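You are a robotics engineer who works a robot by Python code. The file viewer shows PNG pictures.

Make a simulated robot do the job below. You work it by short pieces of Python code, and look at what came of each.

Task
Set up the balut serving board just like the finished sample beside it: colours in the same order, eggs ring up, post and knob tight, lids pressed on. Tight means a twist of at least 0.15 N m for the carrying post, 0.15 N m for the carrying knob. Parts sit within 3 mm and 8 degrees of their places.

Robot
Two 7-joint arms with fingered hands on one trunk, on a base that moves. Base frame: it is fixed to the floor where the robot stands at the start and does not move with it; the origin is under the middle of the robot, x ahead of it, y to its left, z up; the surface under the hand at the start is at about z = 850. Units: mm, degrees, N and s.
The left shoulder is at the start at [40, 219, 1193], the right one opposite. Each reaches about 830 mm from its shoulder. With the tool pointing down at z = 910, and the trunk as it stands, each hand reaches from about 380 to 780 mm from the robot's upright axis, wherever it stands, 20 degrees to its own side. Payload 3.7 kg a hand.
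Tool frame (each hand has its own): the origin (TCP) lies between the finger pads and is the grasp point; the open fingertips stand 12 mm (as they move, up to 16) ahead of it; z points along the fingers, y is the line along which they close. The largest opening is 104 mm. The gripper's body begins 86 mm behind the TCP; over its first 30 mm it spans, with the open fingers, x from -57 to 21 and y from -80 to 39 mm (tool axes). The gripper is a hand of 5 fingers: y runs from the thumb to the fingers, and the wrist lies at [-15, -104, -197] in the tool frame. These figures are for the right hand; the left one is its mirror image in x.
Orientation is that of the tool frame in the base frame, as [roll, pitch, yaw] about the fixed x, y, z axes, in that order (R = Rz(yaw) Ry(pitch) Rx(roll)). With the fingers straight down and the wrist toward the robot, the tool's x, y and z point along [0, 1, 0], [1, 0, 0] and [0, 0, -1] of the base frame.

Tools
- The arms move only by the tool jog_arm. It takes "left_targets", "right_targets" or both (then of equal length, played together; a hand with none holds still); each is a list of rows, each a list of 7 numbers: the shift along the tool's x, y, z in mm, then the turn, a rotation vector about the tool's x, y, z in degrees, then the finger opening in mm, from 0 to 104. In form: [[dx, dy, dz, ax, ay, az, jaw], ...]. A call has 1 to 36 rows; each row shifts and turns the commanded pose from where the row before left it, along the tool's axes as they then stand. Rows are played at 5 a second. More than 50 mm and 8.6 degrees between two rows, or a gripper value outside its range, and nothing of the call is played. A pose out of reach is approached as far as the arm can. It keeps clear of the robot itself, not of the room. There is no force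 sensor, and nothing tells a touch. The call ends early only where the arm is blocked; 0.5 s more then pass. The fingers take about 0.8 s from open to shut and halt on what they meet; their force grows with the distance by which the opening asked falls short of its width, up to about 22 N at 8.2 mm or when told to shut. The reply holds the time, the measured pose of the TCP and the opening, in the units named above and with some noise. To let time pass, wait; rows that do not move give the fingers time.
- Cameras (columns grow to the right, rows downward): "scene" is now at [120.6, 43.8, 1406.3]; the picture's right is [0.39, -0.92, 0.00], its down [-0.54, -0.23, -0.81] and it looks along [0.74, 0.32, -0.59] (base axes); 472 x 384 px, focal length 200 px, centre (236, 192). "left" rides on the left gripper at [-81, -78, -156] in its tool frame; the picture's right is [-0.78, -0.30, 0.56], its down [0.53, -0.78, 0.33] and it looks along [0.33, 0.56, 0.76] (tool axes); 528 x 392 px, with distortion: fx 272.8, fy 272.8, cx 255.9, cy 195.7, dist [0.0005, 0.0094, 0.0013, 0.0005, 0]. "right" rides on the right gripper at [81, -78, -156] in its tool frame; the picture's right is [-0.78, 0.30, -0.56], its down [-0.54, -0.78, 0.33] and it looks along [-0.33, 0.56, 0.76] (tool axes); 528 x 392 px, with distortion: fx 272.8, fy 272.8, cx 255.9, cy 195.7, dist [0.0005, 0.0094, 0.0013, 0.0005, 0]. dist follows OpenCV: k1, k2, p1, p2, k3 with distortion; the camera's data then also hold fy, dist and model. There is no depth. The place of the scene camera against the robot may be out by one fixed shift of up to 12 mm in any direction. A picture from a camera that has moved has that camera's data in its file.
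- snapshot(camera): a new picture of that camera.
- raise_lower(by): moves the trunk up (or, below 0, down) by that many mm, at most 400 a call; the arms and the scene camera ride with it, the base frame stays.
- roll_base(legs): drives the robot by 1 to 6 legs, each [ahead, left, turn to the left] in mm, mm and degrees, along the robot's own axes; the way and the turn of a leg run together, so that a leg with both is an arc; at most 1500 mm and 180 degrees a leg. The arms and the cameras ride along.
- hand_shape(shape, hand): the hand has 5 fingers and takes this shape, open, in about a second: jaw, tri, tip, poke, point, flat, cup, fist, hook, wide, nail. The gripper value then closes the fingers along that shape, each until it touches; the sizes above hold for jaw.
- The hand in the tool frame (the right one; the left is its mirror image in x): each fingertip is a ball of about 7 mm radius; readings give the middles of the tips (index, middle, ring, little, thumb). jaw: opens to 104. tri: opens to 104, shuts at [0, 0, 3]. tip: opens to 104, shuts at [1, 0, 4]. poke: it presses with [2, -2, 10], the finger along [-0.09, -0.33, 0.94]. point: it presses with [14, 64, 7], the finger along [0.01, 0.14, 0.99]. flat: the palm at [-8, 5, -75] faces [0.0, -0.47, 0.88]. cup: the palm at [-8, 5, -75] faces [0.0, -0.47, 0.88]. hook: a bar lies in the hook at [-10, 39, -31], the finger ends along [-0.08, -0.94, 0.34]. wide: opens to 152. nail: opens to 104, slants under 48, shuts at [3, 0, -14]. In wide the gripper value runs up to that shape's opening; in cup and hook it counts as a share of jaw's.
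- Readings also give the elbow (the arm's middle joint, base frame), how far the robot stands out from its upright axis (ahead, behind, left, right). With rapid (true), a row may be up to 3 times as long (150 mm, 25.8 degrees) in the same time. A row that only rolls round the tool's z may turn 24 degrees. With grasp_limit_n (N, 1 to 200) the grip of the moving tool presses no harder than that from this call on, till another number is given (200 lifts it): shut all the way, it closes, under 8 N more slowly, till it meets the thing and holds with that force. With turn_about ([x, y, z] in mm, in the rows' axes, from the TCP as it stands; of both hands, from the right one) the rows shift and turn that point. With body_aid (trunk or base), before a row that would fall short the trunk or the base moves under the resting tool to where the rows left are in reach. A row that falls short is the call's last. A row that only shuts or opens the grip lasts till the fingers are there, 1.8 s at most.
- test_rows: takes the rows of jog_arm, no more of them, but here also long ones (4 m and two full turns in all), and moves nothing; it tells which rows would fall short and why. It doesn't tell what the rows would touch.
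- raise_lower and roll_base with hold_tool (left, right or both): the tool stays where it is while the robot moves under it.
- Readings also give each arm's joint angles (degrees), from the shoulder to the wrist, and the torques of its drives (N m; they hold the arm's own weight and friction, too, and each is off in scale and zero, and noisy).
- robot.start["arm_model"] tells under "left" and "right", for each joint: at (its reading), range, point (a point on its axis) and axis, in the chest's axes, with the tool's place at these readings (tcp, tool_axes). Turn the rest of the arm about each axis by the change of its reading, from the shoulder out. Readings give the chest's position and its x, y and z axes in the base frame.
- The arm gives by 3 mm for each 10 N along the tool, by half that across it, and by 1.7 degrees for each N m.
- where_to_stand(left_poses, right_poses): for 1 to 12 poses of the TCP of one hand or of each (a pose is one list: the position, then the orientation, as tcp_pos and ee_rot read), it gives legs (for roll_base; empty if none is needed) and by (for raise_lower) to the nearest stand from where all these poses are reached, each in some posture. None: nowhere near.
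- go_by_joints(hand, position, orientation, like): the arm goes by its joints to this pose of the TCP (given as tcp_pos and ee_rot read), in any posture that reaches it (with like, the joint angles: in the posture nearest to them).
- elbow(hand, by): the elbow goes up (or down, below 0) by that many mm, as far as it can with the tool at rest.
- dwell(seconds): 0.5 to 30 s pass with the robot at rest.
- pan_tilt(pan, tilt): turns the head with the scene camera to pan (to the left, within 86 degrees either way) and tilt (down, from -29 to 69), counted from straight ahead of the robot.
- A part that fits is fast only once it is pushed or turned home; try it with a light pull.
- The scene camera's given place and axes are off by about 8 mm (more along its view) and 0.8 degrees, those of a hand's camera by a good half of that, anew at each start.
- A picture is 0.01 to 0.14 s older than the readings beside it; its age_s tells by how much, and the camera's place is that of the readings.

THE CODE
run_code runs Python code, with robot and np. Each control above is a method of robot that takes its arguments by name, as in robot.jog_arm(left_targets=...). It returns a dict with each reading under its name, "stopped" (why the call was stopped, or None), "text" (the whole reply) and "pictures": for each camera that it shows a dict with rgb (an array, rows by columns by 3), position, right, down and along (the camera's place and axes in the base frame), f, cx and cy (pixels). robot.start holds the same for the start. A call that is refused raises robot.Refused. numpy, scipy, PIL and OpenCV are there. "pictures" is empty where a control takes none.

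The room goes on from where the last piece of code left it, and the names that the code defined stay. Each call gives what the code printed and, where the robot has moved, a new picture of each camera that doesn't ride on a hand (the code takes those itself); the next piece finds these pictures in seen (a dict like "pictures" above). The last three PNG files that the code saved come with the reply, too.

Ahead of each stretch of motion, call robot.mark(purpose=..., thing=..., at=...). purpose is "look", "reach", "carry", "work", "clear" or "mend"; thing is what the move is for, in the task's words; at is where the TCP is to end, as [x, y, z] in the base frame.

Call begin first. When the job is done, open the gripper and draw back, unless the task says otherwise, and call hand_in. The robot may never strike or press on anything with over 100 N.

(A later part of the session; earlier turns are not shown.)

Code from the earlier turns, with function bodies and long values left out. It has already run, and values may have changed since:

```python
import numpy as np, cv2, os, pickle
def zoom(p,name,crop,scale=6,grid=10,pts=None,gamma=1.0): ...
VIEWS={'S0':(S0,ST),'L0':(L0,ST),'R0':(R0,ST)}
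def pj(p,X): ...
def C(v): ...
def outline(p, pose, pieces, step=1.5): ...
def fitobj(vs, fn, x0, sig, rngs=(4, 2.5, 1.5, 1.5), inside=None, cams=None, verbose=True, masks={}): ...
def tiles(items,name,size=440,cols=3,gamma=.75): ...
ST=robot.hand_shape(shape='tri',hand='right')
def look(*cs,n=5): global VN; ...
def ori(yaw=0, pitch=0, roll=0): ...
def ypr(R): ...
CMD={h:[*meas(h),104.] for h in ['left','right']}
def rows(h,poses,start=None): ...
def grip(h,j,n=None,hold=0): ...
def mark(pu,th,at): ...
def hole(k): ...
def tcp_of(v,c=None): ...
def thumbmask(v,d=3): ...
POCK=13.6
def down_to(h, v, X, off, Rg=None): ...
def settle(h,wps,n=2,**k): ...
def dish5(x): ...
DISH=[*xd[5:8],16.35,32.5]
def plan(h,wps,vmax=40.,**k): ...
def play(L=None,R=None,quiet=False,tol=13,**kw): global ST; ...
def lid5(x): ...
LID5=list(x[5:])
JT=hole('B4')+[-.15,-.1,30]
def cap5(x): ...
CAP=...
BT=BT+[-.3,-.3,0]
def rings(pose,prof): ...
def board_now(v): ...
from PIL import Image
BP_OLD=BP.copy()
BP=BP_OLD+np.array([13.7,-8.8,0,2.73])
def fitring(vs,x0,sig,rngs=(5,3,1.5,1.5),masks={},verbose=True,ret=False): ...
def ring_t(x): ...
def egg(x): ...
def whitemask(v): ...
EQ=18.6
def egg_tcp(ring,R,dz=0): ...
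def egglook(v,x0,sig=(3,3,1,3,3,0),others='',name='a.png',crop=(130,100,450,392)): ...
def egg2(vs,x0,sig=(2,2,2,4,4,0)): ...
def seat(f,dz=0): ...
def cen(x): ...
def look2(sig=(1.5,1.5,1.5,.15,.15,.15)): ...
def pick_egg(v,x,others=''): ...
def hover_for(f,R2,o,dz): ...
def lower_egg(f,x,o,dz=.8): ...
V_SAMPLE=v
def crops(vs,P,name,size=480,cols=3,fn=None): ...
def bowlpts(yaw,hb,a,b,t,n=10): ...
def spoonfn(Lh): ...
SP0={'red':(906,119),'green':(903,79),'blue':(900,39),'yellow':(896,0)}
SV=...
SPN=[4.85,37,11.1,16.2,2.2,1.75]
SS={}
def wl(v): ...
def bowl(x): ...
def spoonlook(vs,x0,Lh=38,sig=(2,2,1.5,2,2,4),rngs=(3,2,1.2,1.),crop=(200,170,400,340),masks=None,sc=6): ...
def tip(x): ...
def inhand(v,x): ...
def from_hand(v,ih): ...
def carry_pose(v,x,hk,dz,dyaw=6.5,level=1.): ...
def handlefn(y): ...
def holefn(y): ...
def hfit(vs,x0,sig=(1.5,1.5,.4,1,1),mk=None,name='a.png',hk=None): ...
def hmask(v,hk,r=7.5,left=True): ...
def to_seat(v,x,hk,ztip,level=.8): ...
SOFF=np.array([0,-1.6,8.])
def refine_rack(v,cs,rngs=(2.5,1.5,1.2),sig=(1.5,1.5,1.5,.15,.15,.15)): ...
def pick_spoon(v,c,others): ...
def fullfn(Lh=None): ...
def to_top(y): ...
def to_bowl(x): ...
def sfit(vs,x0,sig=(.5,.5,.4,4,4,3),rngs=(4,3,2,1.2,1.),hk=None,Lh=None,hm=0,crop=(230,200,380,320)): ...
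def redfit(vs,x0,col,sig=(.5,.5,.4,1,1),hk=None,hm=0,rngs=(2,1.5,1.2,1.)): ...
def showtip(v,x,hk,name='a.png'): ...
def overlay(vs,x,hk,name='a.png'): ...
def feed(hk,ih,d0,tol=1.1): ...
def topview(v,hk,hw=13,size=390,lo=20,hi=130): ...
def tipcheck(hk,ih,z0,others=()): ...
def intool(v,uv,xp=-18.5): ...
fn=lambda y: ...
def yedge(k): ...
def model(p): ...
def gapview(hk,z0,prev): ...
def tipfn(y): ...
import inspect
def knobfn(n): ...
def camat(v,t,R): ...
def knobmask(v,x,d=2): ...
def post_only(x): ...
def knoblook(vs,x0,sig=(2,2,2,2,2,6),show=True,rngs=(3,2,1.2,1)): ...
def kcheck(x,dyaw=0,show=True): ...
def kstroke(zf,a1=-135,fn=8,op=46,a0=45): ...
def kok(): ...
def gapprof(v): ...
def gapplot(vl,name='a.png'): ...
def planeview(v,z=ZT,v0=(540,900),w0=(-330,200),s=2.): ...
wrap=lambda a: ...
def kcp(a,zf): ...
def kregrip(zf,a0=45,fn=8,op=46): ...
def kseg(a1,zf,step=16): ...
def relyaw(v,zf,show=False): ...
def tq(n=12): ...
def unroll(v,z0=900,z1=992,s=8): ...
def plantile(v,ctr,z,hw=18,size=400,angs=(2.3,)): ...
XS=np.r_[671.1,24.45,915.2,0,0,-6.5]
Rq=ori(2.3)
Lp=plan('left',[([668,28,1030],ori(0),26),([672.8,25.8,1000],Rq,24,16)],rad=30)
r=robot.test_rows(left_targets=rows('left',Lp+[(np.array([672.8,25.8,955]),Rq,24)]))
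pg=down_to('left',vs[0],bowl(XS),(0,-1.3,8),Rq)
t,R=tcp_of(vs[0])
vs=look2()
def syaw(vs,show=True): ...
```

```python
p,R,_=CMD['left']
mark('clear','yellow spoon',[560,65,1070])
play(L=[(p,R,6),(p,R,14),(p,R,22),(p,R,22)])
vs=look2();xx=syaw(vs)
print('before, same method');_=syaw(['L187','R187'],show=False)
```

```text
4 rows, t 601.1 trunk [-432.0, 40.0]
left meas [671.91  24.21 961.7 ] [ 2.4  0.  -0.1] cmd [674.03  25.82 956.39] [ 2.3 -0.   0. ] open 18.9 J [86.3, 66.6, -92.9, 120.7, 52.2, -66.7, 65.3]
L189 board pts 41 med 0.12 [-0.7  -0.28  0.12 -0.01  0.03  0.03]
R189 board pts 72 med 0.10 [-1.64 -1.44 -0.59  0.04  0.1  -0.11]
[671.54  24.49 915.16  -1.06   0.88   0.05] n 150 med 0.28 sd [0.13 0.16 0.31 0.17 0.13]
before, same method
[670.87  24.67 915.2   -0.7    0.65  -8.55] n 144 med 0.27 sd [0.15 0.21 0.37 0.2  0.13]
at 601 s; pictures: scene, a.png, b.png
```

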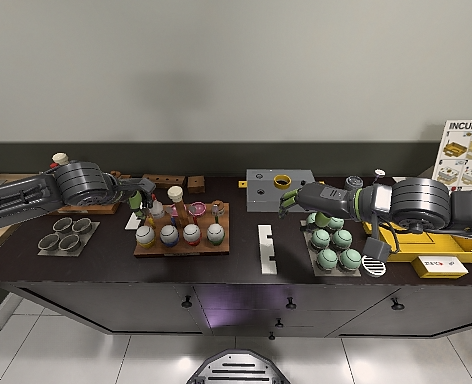

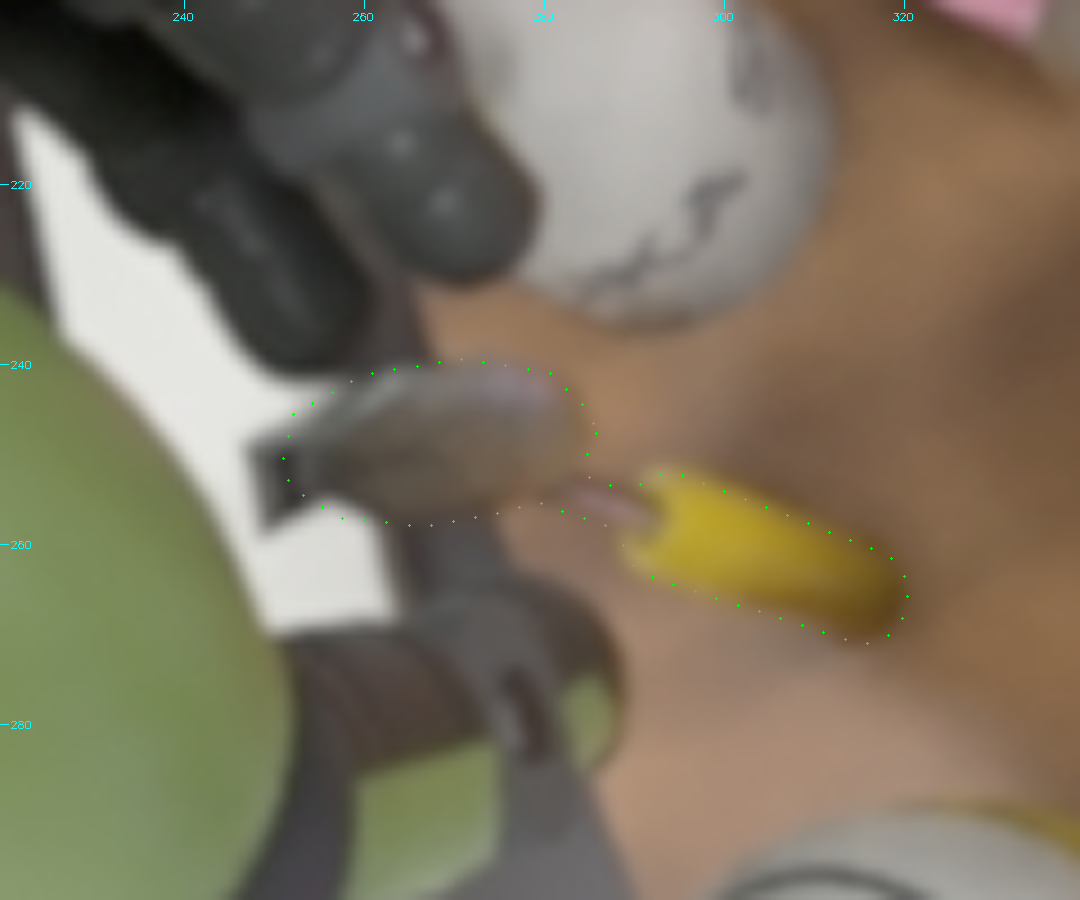

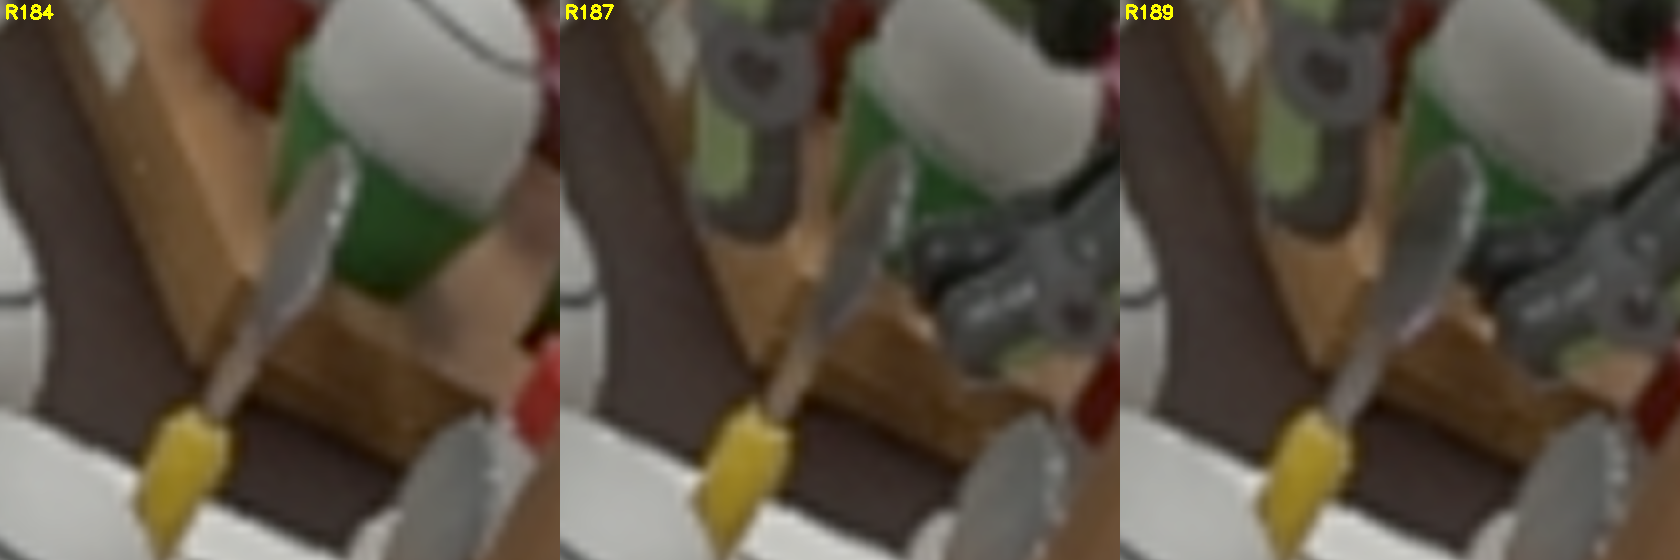

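```python
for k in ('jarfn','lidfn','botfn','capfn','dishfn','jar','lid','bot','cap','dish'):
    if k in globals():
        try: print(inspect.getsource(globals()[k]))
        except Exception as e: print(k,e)
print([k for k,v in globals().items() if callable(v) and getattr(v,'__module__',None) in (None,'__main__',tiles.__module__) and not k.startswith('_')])
print(V_SAMPLE)
print([hole(b) for b in ('B1','B2','B3','B4')])
```

```text
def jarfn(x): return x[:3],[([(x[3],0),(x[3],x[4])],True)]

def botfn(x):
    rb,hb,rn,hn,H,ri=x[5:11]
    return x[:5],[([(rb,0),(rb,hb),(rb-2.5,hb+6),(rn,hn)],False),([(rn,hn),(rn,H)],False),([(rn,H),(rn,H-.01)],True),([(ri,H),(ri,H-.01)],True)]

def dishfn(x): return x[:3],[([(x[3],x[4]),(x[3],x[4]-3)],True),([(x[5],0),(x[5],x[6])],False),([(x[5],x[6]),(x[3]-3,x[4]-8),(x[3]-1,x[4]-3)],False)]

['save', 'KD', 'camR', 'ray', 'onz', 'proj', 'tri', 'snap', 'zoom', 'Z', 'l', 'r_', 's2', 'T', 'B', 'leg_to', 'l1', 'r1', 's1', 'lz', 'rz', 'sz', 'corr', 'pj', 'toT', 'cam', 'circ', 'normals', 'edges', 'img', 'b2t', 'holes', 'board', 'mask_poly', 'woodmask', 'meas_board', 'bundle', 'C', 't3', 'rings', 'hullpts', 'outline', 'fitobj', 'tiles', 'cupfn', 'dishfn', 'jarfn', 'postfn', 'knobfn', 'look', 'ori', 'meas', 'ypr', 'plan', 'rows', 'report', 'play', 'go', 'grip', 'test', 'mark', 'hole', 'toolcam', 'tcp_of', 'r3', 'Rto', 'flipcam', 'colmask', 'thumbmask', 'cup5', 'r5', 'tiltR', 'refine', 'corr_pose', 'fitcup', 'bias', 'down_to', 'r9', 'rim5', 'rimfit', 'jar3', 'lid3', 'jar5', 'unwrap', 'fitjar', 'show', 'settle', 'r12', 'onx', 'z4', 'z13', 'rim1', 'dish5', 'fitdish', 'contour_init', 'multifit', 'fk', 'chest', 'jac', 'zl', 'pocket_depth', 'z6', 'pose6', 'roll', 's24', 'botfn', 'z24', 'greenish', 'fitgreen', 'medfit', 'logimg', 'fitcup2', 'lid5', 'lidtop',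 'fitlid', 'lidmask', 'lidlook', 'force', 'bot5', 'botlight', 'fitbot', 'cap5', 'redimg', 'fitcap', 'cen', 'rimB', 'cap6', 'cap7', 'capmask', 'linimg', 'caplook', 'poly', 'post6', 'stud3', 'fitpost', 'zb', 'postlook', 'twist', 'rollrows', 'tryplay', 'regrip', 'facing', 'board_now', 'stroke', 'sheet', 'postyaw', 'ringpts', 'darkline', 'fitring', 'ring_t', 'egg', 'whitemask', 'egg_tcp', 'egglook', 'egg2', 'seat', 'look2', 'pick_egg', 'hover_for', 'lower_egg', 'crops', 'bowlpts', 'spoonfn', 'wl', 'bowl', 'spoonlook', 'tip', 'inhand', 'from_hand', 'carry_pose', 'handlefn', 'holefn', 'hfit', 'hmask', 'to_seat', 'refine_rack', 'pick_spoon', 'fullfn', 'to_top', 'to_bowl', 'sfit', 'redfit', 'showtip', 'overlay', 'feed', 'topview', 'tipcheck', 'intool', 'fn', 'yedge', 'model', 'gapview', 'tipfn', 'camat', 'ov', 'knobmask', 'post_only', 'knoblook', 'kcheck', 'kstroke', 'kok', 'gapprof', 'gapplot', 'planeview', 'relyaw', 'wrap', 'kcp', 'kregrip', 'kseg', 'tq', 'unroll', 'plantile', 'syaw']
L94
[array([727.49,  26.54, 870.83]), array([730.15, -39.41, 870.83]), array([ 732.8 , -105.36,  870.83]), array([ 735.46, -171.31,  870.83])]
at 601 s; pictures: none, as the robot has not moved
```

```python
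print(POCK,JT,BT,LID5)
BR=rings(hole('B1'),[(26,0),(26,115)]);JR=rings(hole('B4'),[(28,0),(28,62)])
crops(['L152','L189','L186','L151'],BR,'a.png',size=450,cols=4)
crops(['L152','L157','L184','R184'],JR,'b.png',size=450,cols=4)
```

```text
13.6 [ 716.4  -164.32  901.1 ] [718.25  32.55 941.13] [np.float64(21.51048329788789), np.float64(6.436244655700808), np.float64(8.01249630667886), np.float64(14.078745265839254), np.float64(3.9297476292734634)]
at 601 s; pictures: a.png, b.png
```

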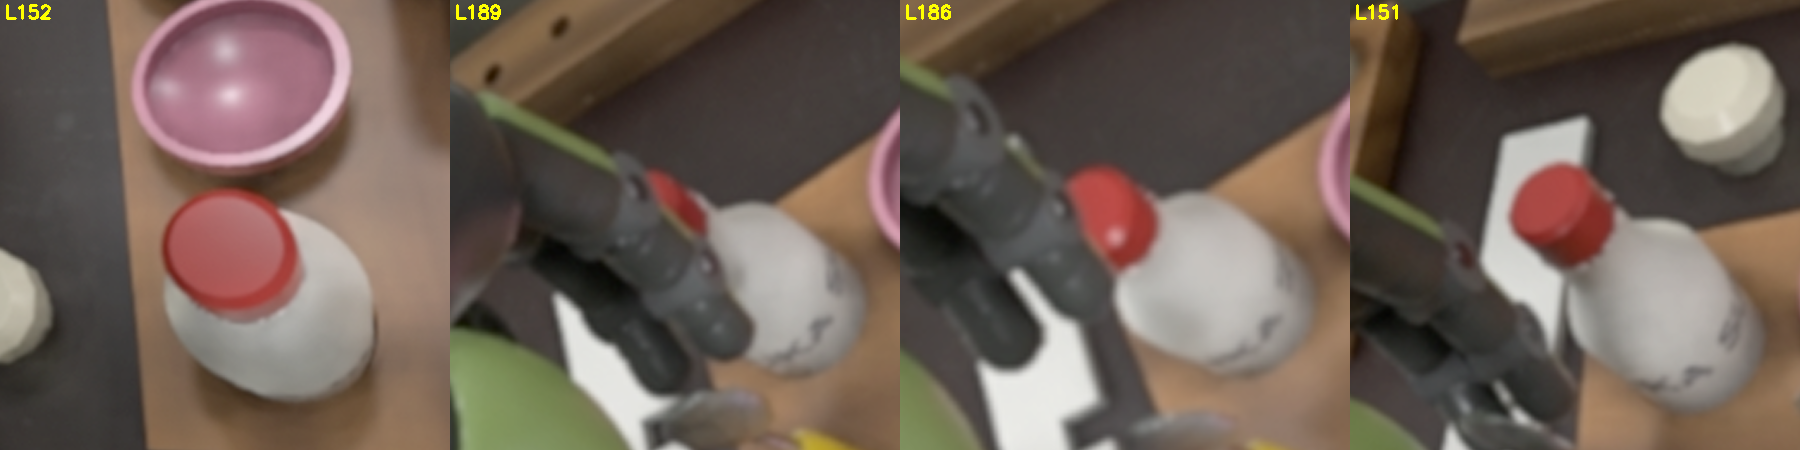

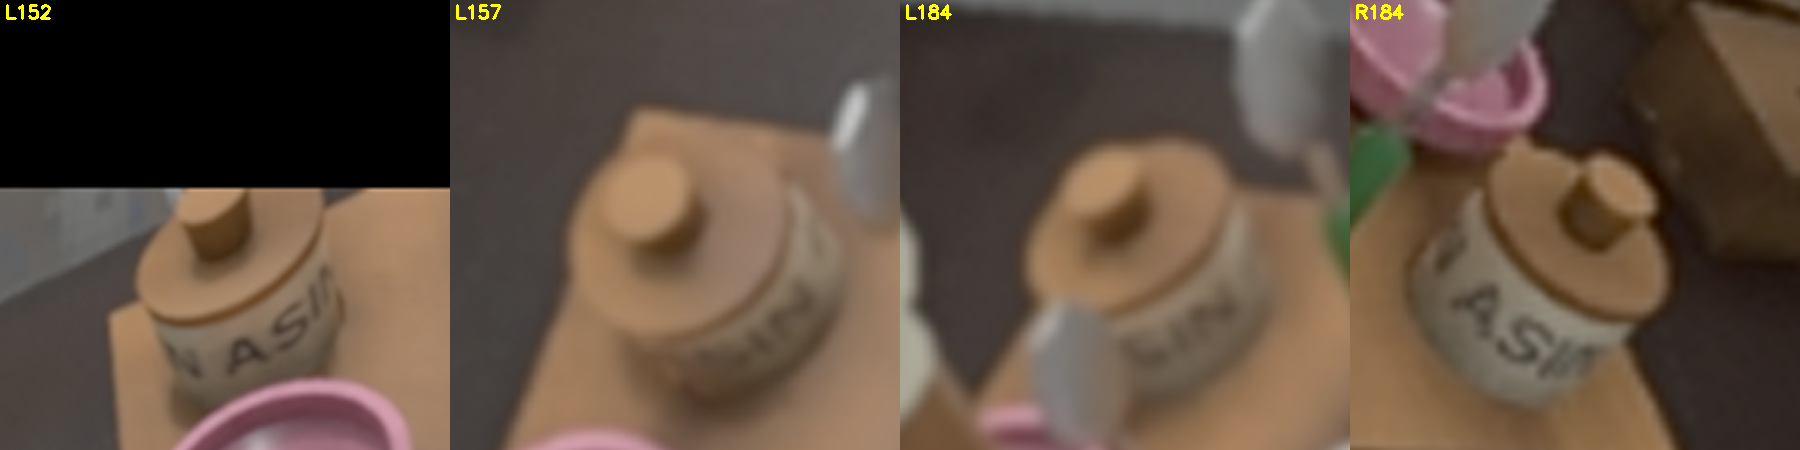

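```python
xc=fitobj(['L152','L151','L186','L153'],cap5,np.r_[hole('B1')[:2],945,0,0,CAP],(2,2,4,2,2,0,0),rngs=(5,3,1.5,1),inside=lambda v:cv2.dilate(((VIEWS[v][0]['rgb'][...,0].astype(int)-VIEWS[v][0]['rgb'][...,1])>55).astype(np.uint8),np.ones((3,3),np.uint8))>0)
print('cap top - pocket centre',xc[:3]-hole('B1'),'bottle mouth was',BT[2])
xl=fitobj(['L152','L157','L184','R184','L180'],lid5,np.r_[hole('B4')[:2],905,0,0,LID5],(2,2,3,2,2,0,0,0,0,0),rngs=(4,2,1.2,1))
print('lid - pocket centre',xl[:3]-hole('B4'),'jar rim was',JT[2])
its=[(v,*cap5(xc)) for v in ('L152','L151','L186')]+[(v,*lid5(xl)) for v in ('L157','L184','R184')]
for b,vv in (('B2',['L152','L184','L151']),('B3',['L152','R184','L157'])):
    xd=fitobj(vv,dish5,np.r_[hole(b)[:2],890,0,0,DISH],(2,2,4,3,3,0,0,0,0,0),rngs=(5,3,1.5,1));print(b,xd[:3]-hole(b),xd[3:5]);its+=[(v,*dish5(xd)) for v in vv]
tiles(its,'a.png',size=330,cols=6)
```

```text
[727.98  26.92 952.95   0.71   0.04  10.91  11.59] n 212 med 0.31 sd [0.04 0.06 0.07 0.51 0.25]
cap top - pocket centre [ 0.49  0.38 82.12] bottle mouth was 941.1282640316882
[ 736.23 -172.35  903.13    0.48   -0.29   21.51    6.44    8.01   14.08    3.93] n 489 med 0.18 sd [0.04 0.06 0.06 0.2  0.18]
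lid - pocket centre [ 0.77 -1.04 32.3 ] jar rim was 901.0960562774959
[730.36 -39.78 890.97  -0.37  -0.28  27.99  24.86   8.79  16.35  32.  ] n 577 med 0.08 sd [0.02 0.02 0.04 0.11 0.13]
B2 [ 0.21 -0.37 20.14] [-0.37 -0.28]
[ 733.23 -104.68  889.55   -4.86   -2.84   27.99   24.86    8.79   16.35   32.  ] n 401 med 0.38 sd [0.05 0.06 0.08 0.15 0.25]
B3 [ 0.43  0.68 18.72] [-4.86 -2.84]
at 601 s; pictures: a.png
```

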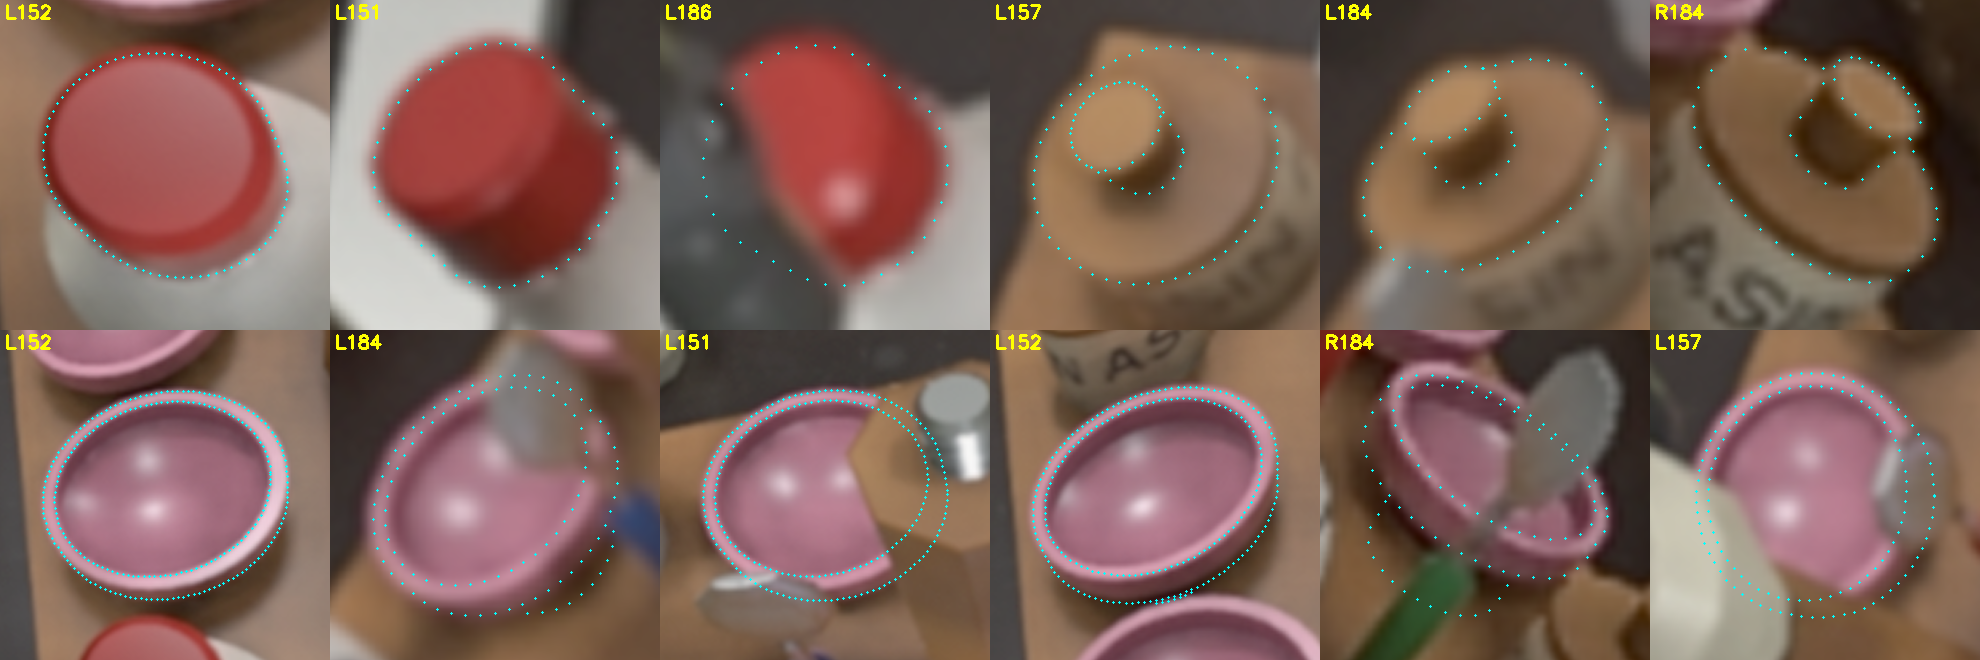

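```python
rimf=lambda x:(x[:5],[([(DISH[0],0),(DISH[0],-DISH[2])],True),([(DISH[1],0),(DISH[1],-.01)],True)])
its=[]
for b in ('B2','B3'):
    vv=['L152','L153','L154','L155','L179'] if b=='B3' else ['L152','L153','L154','L186','L179']
    xd=fitobj(vv,rimf,np.r_[hole(b)[:2],891,0,0],(2,2,2,3,3),rngs=(2,1.5,1));print(b,xd[:3]-hole(b),xd[3:5]);its+=[(v,*rimf(xd)) for v in vv]
tiles(its,'a.png',size=330,cols=5)
# views of the sample's bottle cap
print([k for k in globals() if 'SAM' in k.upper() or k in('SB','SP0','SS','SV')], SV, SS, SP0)
```

```text
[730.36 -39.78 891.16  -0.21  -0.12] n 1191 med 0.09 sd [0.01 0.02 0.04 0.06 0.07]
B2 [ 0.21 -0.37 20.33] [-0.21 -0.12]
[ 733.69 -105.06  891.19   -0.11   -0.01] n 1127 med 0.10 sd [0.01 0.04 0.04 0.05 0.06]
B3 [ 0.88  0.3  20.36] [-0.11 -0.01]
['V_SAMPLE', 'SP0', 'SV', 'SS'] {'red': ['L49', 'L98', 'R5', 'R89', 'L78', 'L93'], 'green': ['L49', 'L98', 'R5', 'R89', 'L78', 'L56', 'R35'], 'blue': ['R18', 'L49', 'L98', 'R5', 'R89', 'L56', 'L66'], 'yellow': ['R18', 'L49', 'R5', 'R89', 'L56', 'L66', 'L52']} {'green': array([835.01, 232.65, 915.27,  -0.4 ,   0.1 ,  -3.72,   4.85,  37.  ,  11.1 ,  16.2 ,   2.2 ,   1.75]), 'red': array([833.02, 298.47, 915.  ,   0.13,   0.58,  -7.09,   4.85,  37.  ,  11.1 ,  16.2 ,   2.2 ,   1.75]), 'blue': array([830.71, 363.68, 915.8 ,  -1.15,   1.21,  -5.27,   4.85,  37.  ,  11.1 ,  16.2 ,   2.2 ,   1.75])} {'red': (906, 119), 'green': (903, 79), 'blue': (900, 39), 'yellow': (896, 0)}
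at 601 s; pictures: a.png
```

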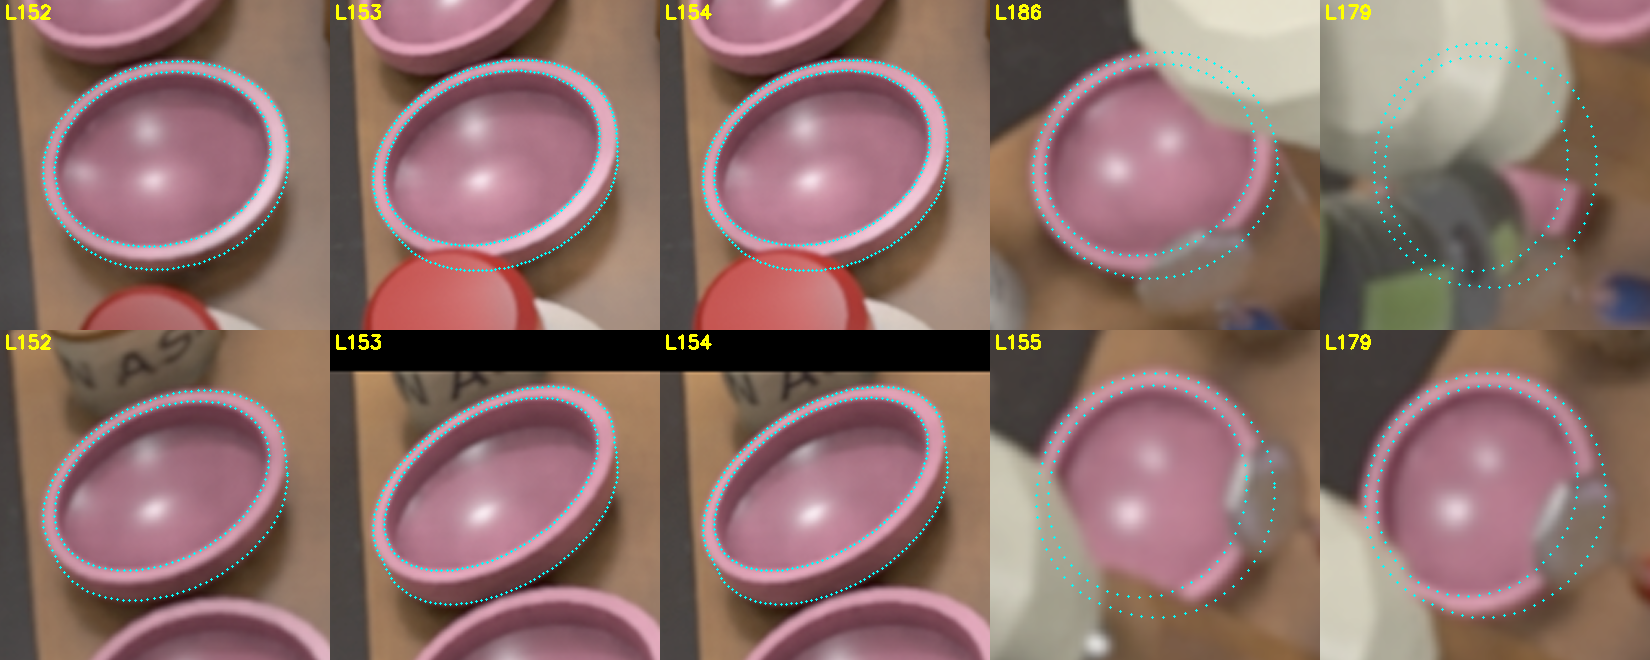

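```python
SC=np.array([884.5,431.5,947]);cand=[]
for v in VIEWS:
    if v[0]=='S': continue
    u=pj(C(v),SC[None])[0];im=VIEWS[v][0]['rgb']
    if 8<u[0]<520 and 8<u[1]<384:
        px=im[int(u[1])-1:int(u[1])+2,int(u[0])-1:int(u[0])+2].reshape(-1,3).mean(0)
        if px[0]-px[1]>50 and px[0]>2*px[2]: cand.append((v,C(v)['position'].round().tolist()))
print(cand)
redin=lambda v:cv2.dilate(((VIEWS[v][0]['rgb'][...,0].astype(int)-VIEWS[v][0]['rgb'][...,1])>45).astype(np.uint8),np.ones((3,3),np.uint8))>0
vv=[c[0] for c in cand];vv=vv[::max(1,len(vv)//10)][:12]
xs_=fitobj(vv,cap5,np.r_[884.5,431.5,953,0,0,CAP],(5,5,5,0,0,0,0),rngs=(3,2,1.2,1),inside=redin)
tiles([(v,*cap5(xs_)) for v in vv],'a.png',size=300,cols=6)
```

```text
[('L1', [467.0, 219.0, 1261.0]), ('L2', [468.0, 219.0, 1261.0]), ('L5', [468.0, 219.0, 1261.0]), ('L21', [467.0, 219.0, 1262.0]), ('L25', [667.0, 317.0, 1146.0]), ('L45', [668.0, 315.0, 1146.0]), ('L60', [668.0, -174.0, 1177.0]), ('L61', [665.0, -179.0, 1159.0]), ('L62', [664.0, -179.0, 1154.0]), ('L66', [667.0, -178.0, 1151.0]), ('L85', [583.0, 209.0, 1051.0]), ('L86', [583.0, 209.0, 1052.0]), ('L94', [621.0, 228.0, 1103.0]), ('L95', [622.0, 228.0, 1050.0]), ('L96', [621.0, 228.0, 1050.0]), ('L97', [557.0, -71.0, 1101.0]), ('L108', [807.0, -38.0, 1072.0]), ('L112', [805.0, -36.0, 1074.0]), ('L159', [680.0, -187.0, 1192.0]), ('L161', [679.0, -187.0, 1192.0]), ('L163', [680.0, -187.0, 1192.0]), ('L165', [679.0, -187.0, 1191.0]), ('L167', [680.0, -187.0, 1189.0]), ('L169', [678.0, -187.0, 1190.0]), ('L171', [679.0, -187.0, 1189.0]), ('L176', [679.0, -186.0, 1187.0])]
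[885.05 430.86 954.69   0.     0.    10.91  11.59] n 310 med 0.42 sd [0.13 0.11 0.09]
at 601 s; pictures: a.png
```

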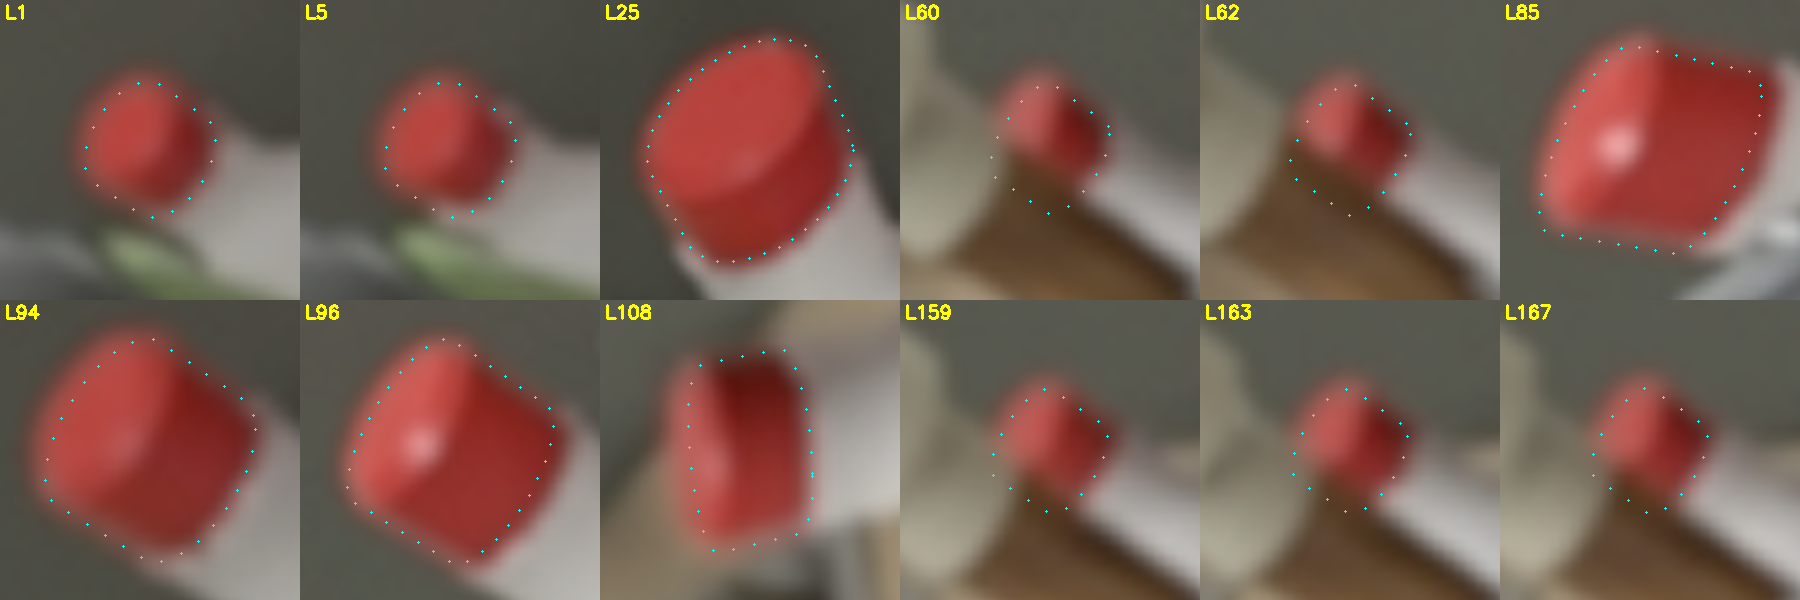

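```python
p,R,_=CMD['left'];Rf=ori(-15,6,0);pf=np.array([545,70,1070.])
Lp=plan('left',[(p+[0,0,55],R,22,20),(pf,Rf,60)],rad=20)
r=robot.test_rows(left_targets=rows('left',Lp));print(r['text'][:40])
for q in Lp[:6]: print(q[0],round(q[2]))
mark('clear','yellow spoon',pf)
play(L=Lp+[Lp[-1]])
vs=look2();FV=vs
xx=fitobj(vs+['L189'],spoonfn(44),np.r_[671.1,24.45,915.2,0,0,2],(1,1,1,1,1,8),rngs=(2,1.2,1.),masks={k:thumbmask(k) for k in (vs[0],'L189')})
for f in ('F1','F2','F3','F4'): e=fitring(FV,[*(seat(f)+[0,0,EQ]),0,0,17.4],(2,2,2,6,6,0))
zoom(VIEWS[vs[0]][0],'a.png',(230,40,528,330),5,grid=50,gamma=.75)
zoom(VIEWS[vs[1]][0],'b.png',(90,0,330,200),6,grid=50,gamma=.75)
s=look('scene');print('board vs start',BP-BP_OLD,board_now(s),ST['right_opening'],ST['left_opening'])
a=cv2.resize(VIEWS['S24'][0]['rgb'][130:300],None,fx=3.5,fy=3.5,interpolation=cv2.INTER_CUBIC);b=cv2.resize(VIEWS[s][0]['rgb'][130:300],None,fx=3.5,fy=3.5,interpolation=cv2.INTER_CUBIC)
Image.fromarray(np.vstack([a,b])).save('c.png')
```

```text
every row is in reach
left fingertips at
[674.03  25.82 963.97] 22
[674.03  25.82 981.67] 22
[ 673.02   26.17 1000.35] 22
[ 664.02   29.25 1014.78] 25
[ 638.54   37.97 1027.52] 32
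[ 606.63   48.9  1042.01] 42
11 rows, t 603.6 trunk [-432.0, 40.0]
left meas [ 542.07   70.31 1075.8 ] [-14.58   6.2   -0.2 ] cmd [ 545.   70. 1070.] [-15.   6.   0.] open 60.9 J [99.3, 99.3, -80.5, 140.5, 82.9, -64.9, 30.5]
L190 board pts 99 med 0.06 [ 0.45 -0.19 -0.38 -0.02  0.03 -0.02]
R190 board pts 81 med 0.13 [-1.75 -1.39 -0.45  0.    0.09 -0.09]
[671.05  23.74 915.67  -0.38   0.5    1.57] n 209 med 0.27 sd [0.08 0.08 0.18 0.11 0.09]
[618.74  21.64 931.82   3.18  -0.43  17.4 ] [('L190', 36), ('R190', 35)] med 0.01
[621.14 -45.03 932.08   4.01  -2.57  17.4 ] [('L190', 35), ('R190', 50)] med 0.20
[ 624.3  -108.5   931.48    2.02   -0.55   17.4 ] [('L190', 36), ('R190', 37)] med 0.02
[ 626.01 -175.24  931.4     0.87   -0.52   17.4 ] [('L190', 38), ('R190', 37)] med 0.01
board vs start [13.7  -8.8   0.    2.73] [ 0.49 -0.75 -0.06] 38.6 60.9
at 604 s; pictures: scene, a.png, b.png, c.png
```

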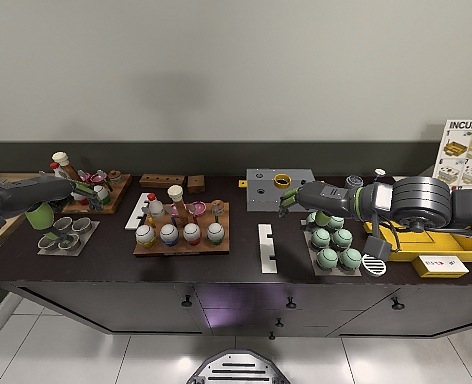

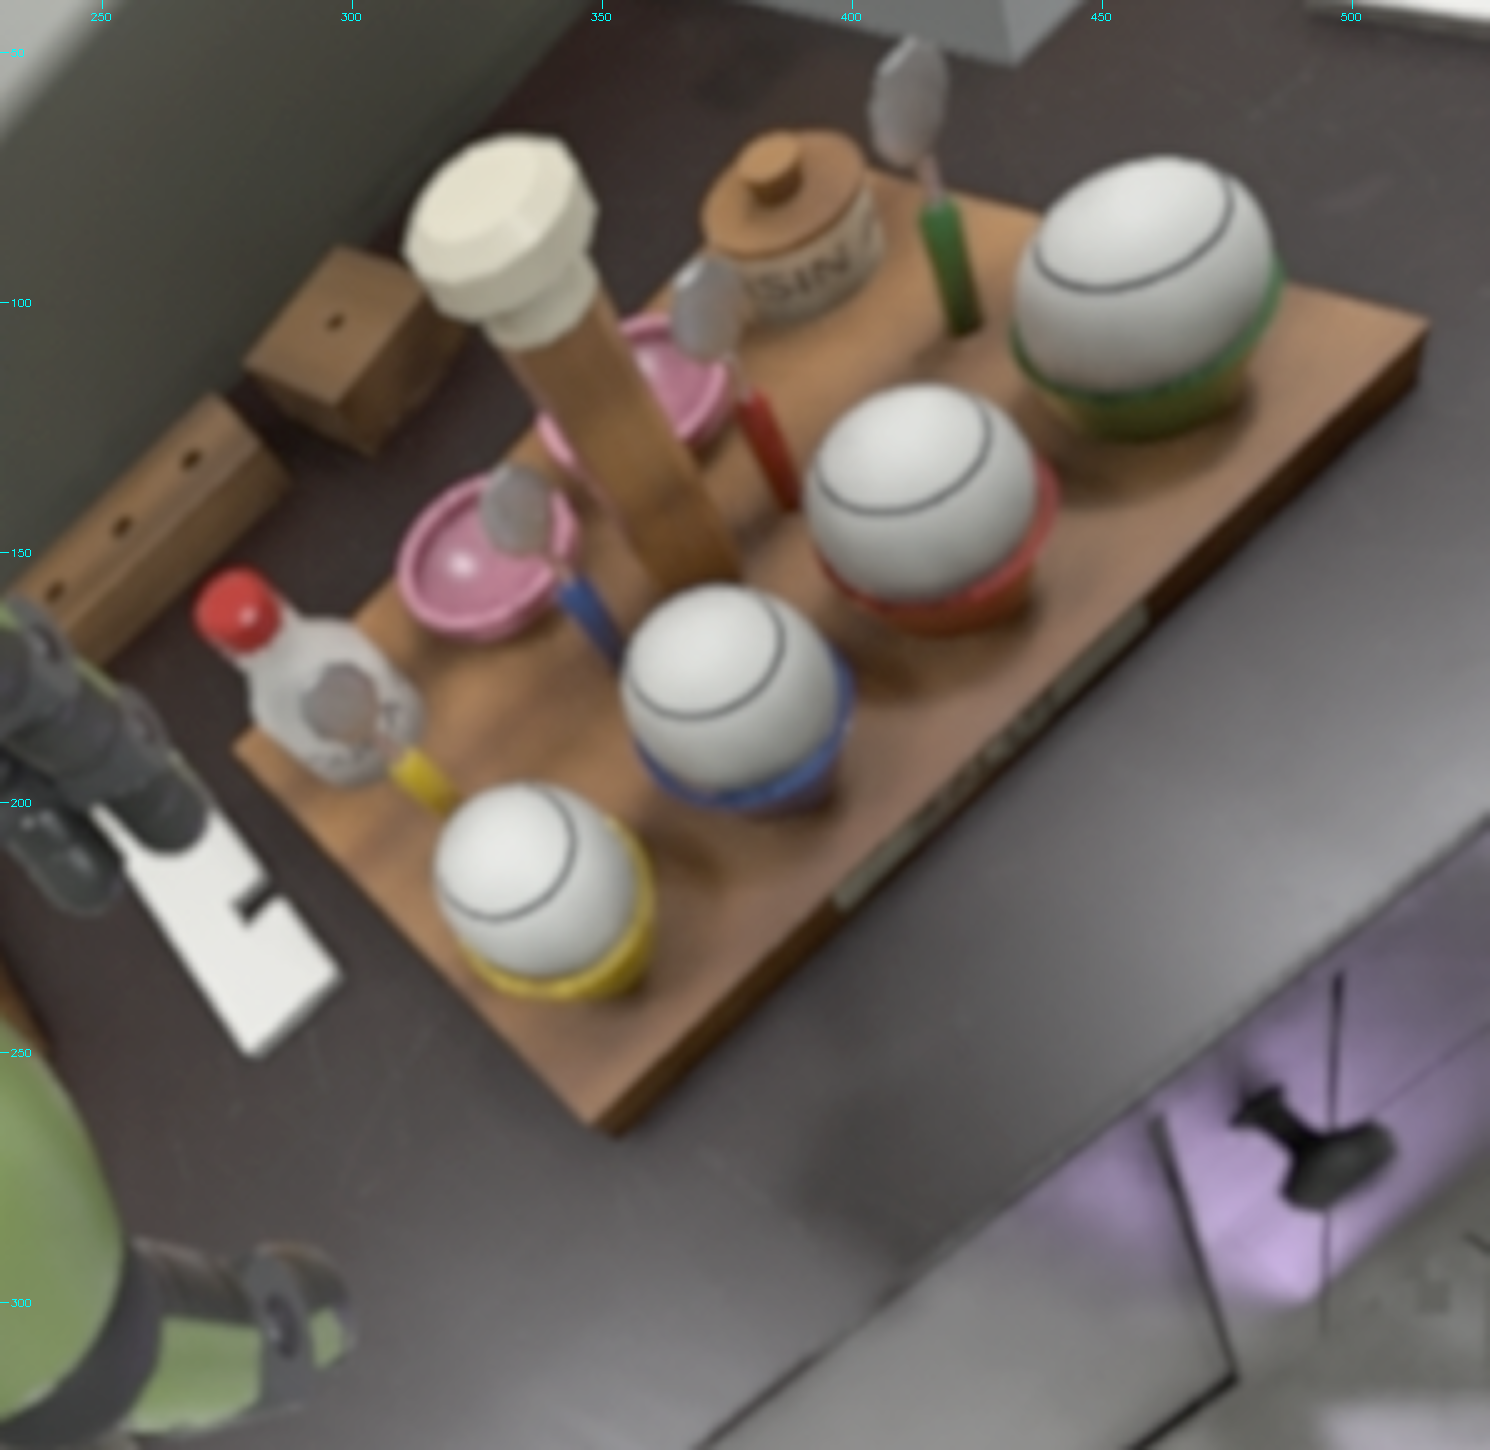

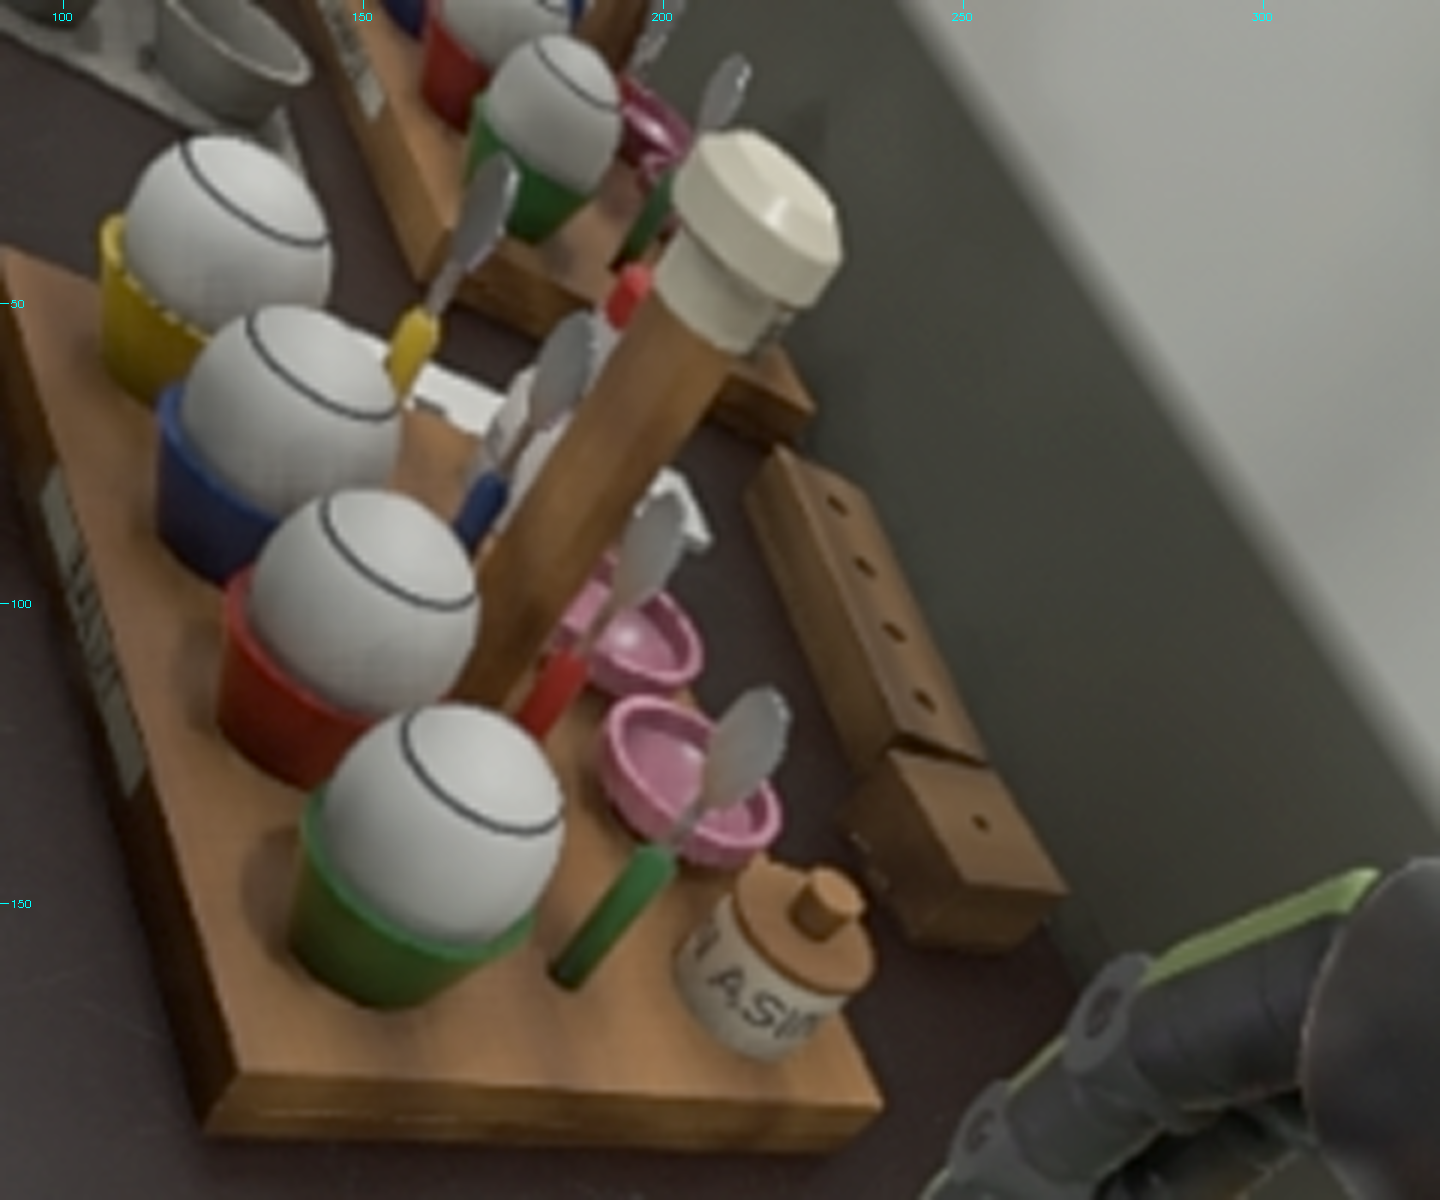

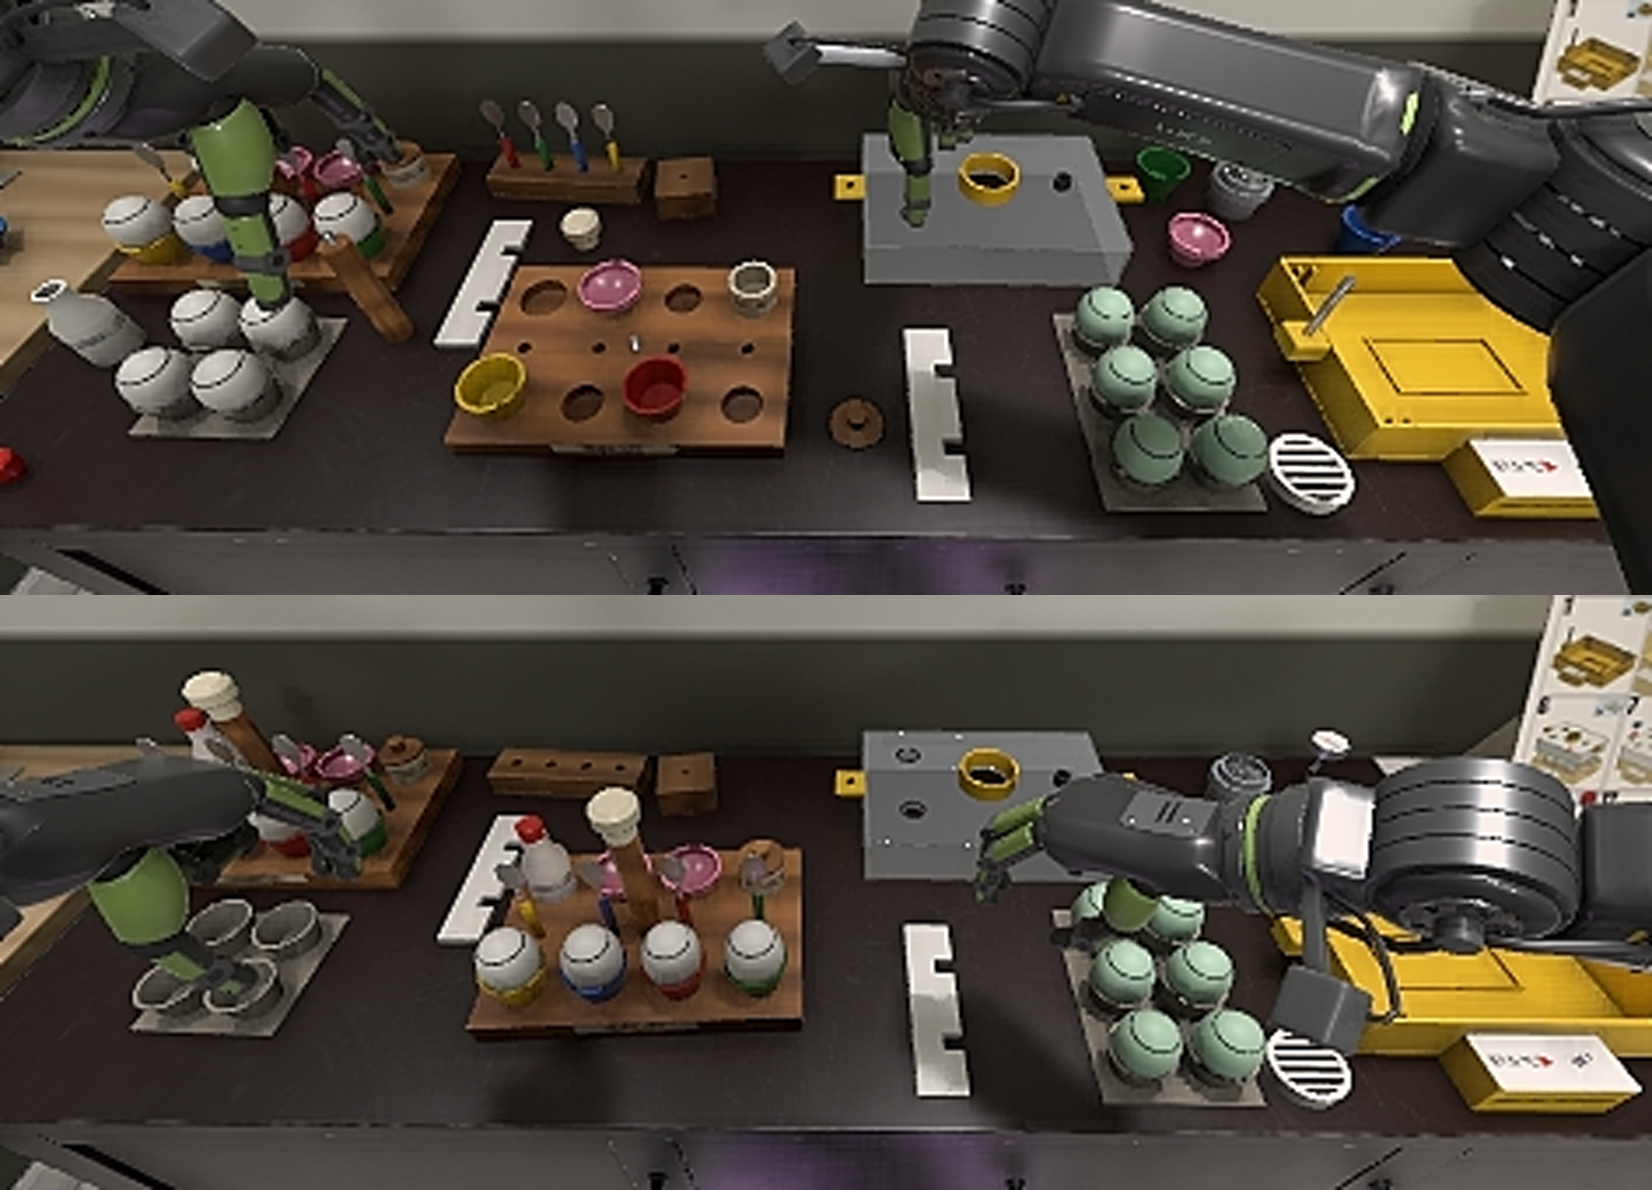

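```python
for f,vv in (('F1',['L151','L186','L184','L190','R190']),('F2',['L186','L175','L184','L190','R190']),('F3',['L175','L184','L190','R190']),('F4',['L184','L190','R190'])):
    e=fitring(vv,[*(seat(f)+[0,0,EQ]),0,0,17.4],(2,2,2,6,6,0));e=np.array(e);print(f,'tilt',np.hypot(*e[3:5]).round(1),'centre off',(cen(e)-seat(f)).round(1))
```

```text
[618.93  21.66 931.27   0.83   0.08  17.4 ] [('L151', 45), ('L186', 51), ('L184', 35), ('L190', 35), ('R190', 35)] med 0.02
F1 tilt 0.8 centre off [ 0.6 -0.7  0.1]
[621.09 -45.3  931.36   1.32   0.02  17.4 ] [('L186', 72), ('L175', 43), ('L184', 34), ('L190', 36), ('R190', 45)] med 0.02
F2 tilt 1.3 centre off [ 0.7 -0.2  0.2]
[ 624.66 -108.77  931.31    0.47   -1.6    17.4 ] [('L175', 38), ('L184', 34), ('L190', 36), ('R190', 37)] med 0.02
F3 tilt 1.7 centre off [1.6 0.7 0.1]
[ 626.03 -175.26  931.35    0.7    -0.42   17.4 ] [('L184', 36), ('L190', 38), ('R190', 37)] med 0.01
F4 tilt 0.8 centre off [-0.6  0.5  0.2]
at 604 s; pictures: none, as the robot has not moved
```

Request:
hand_in()

```text
Handed in.
```

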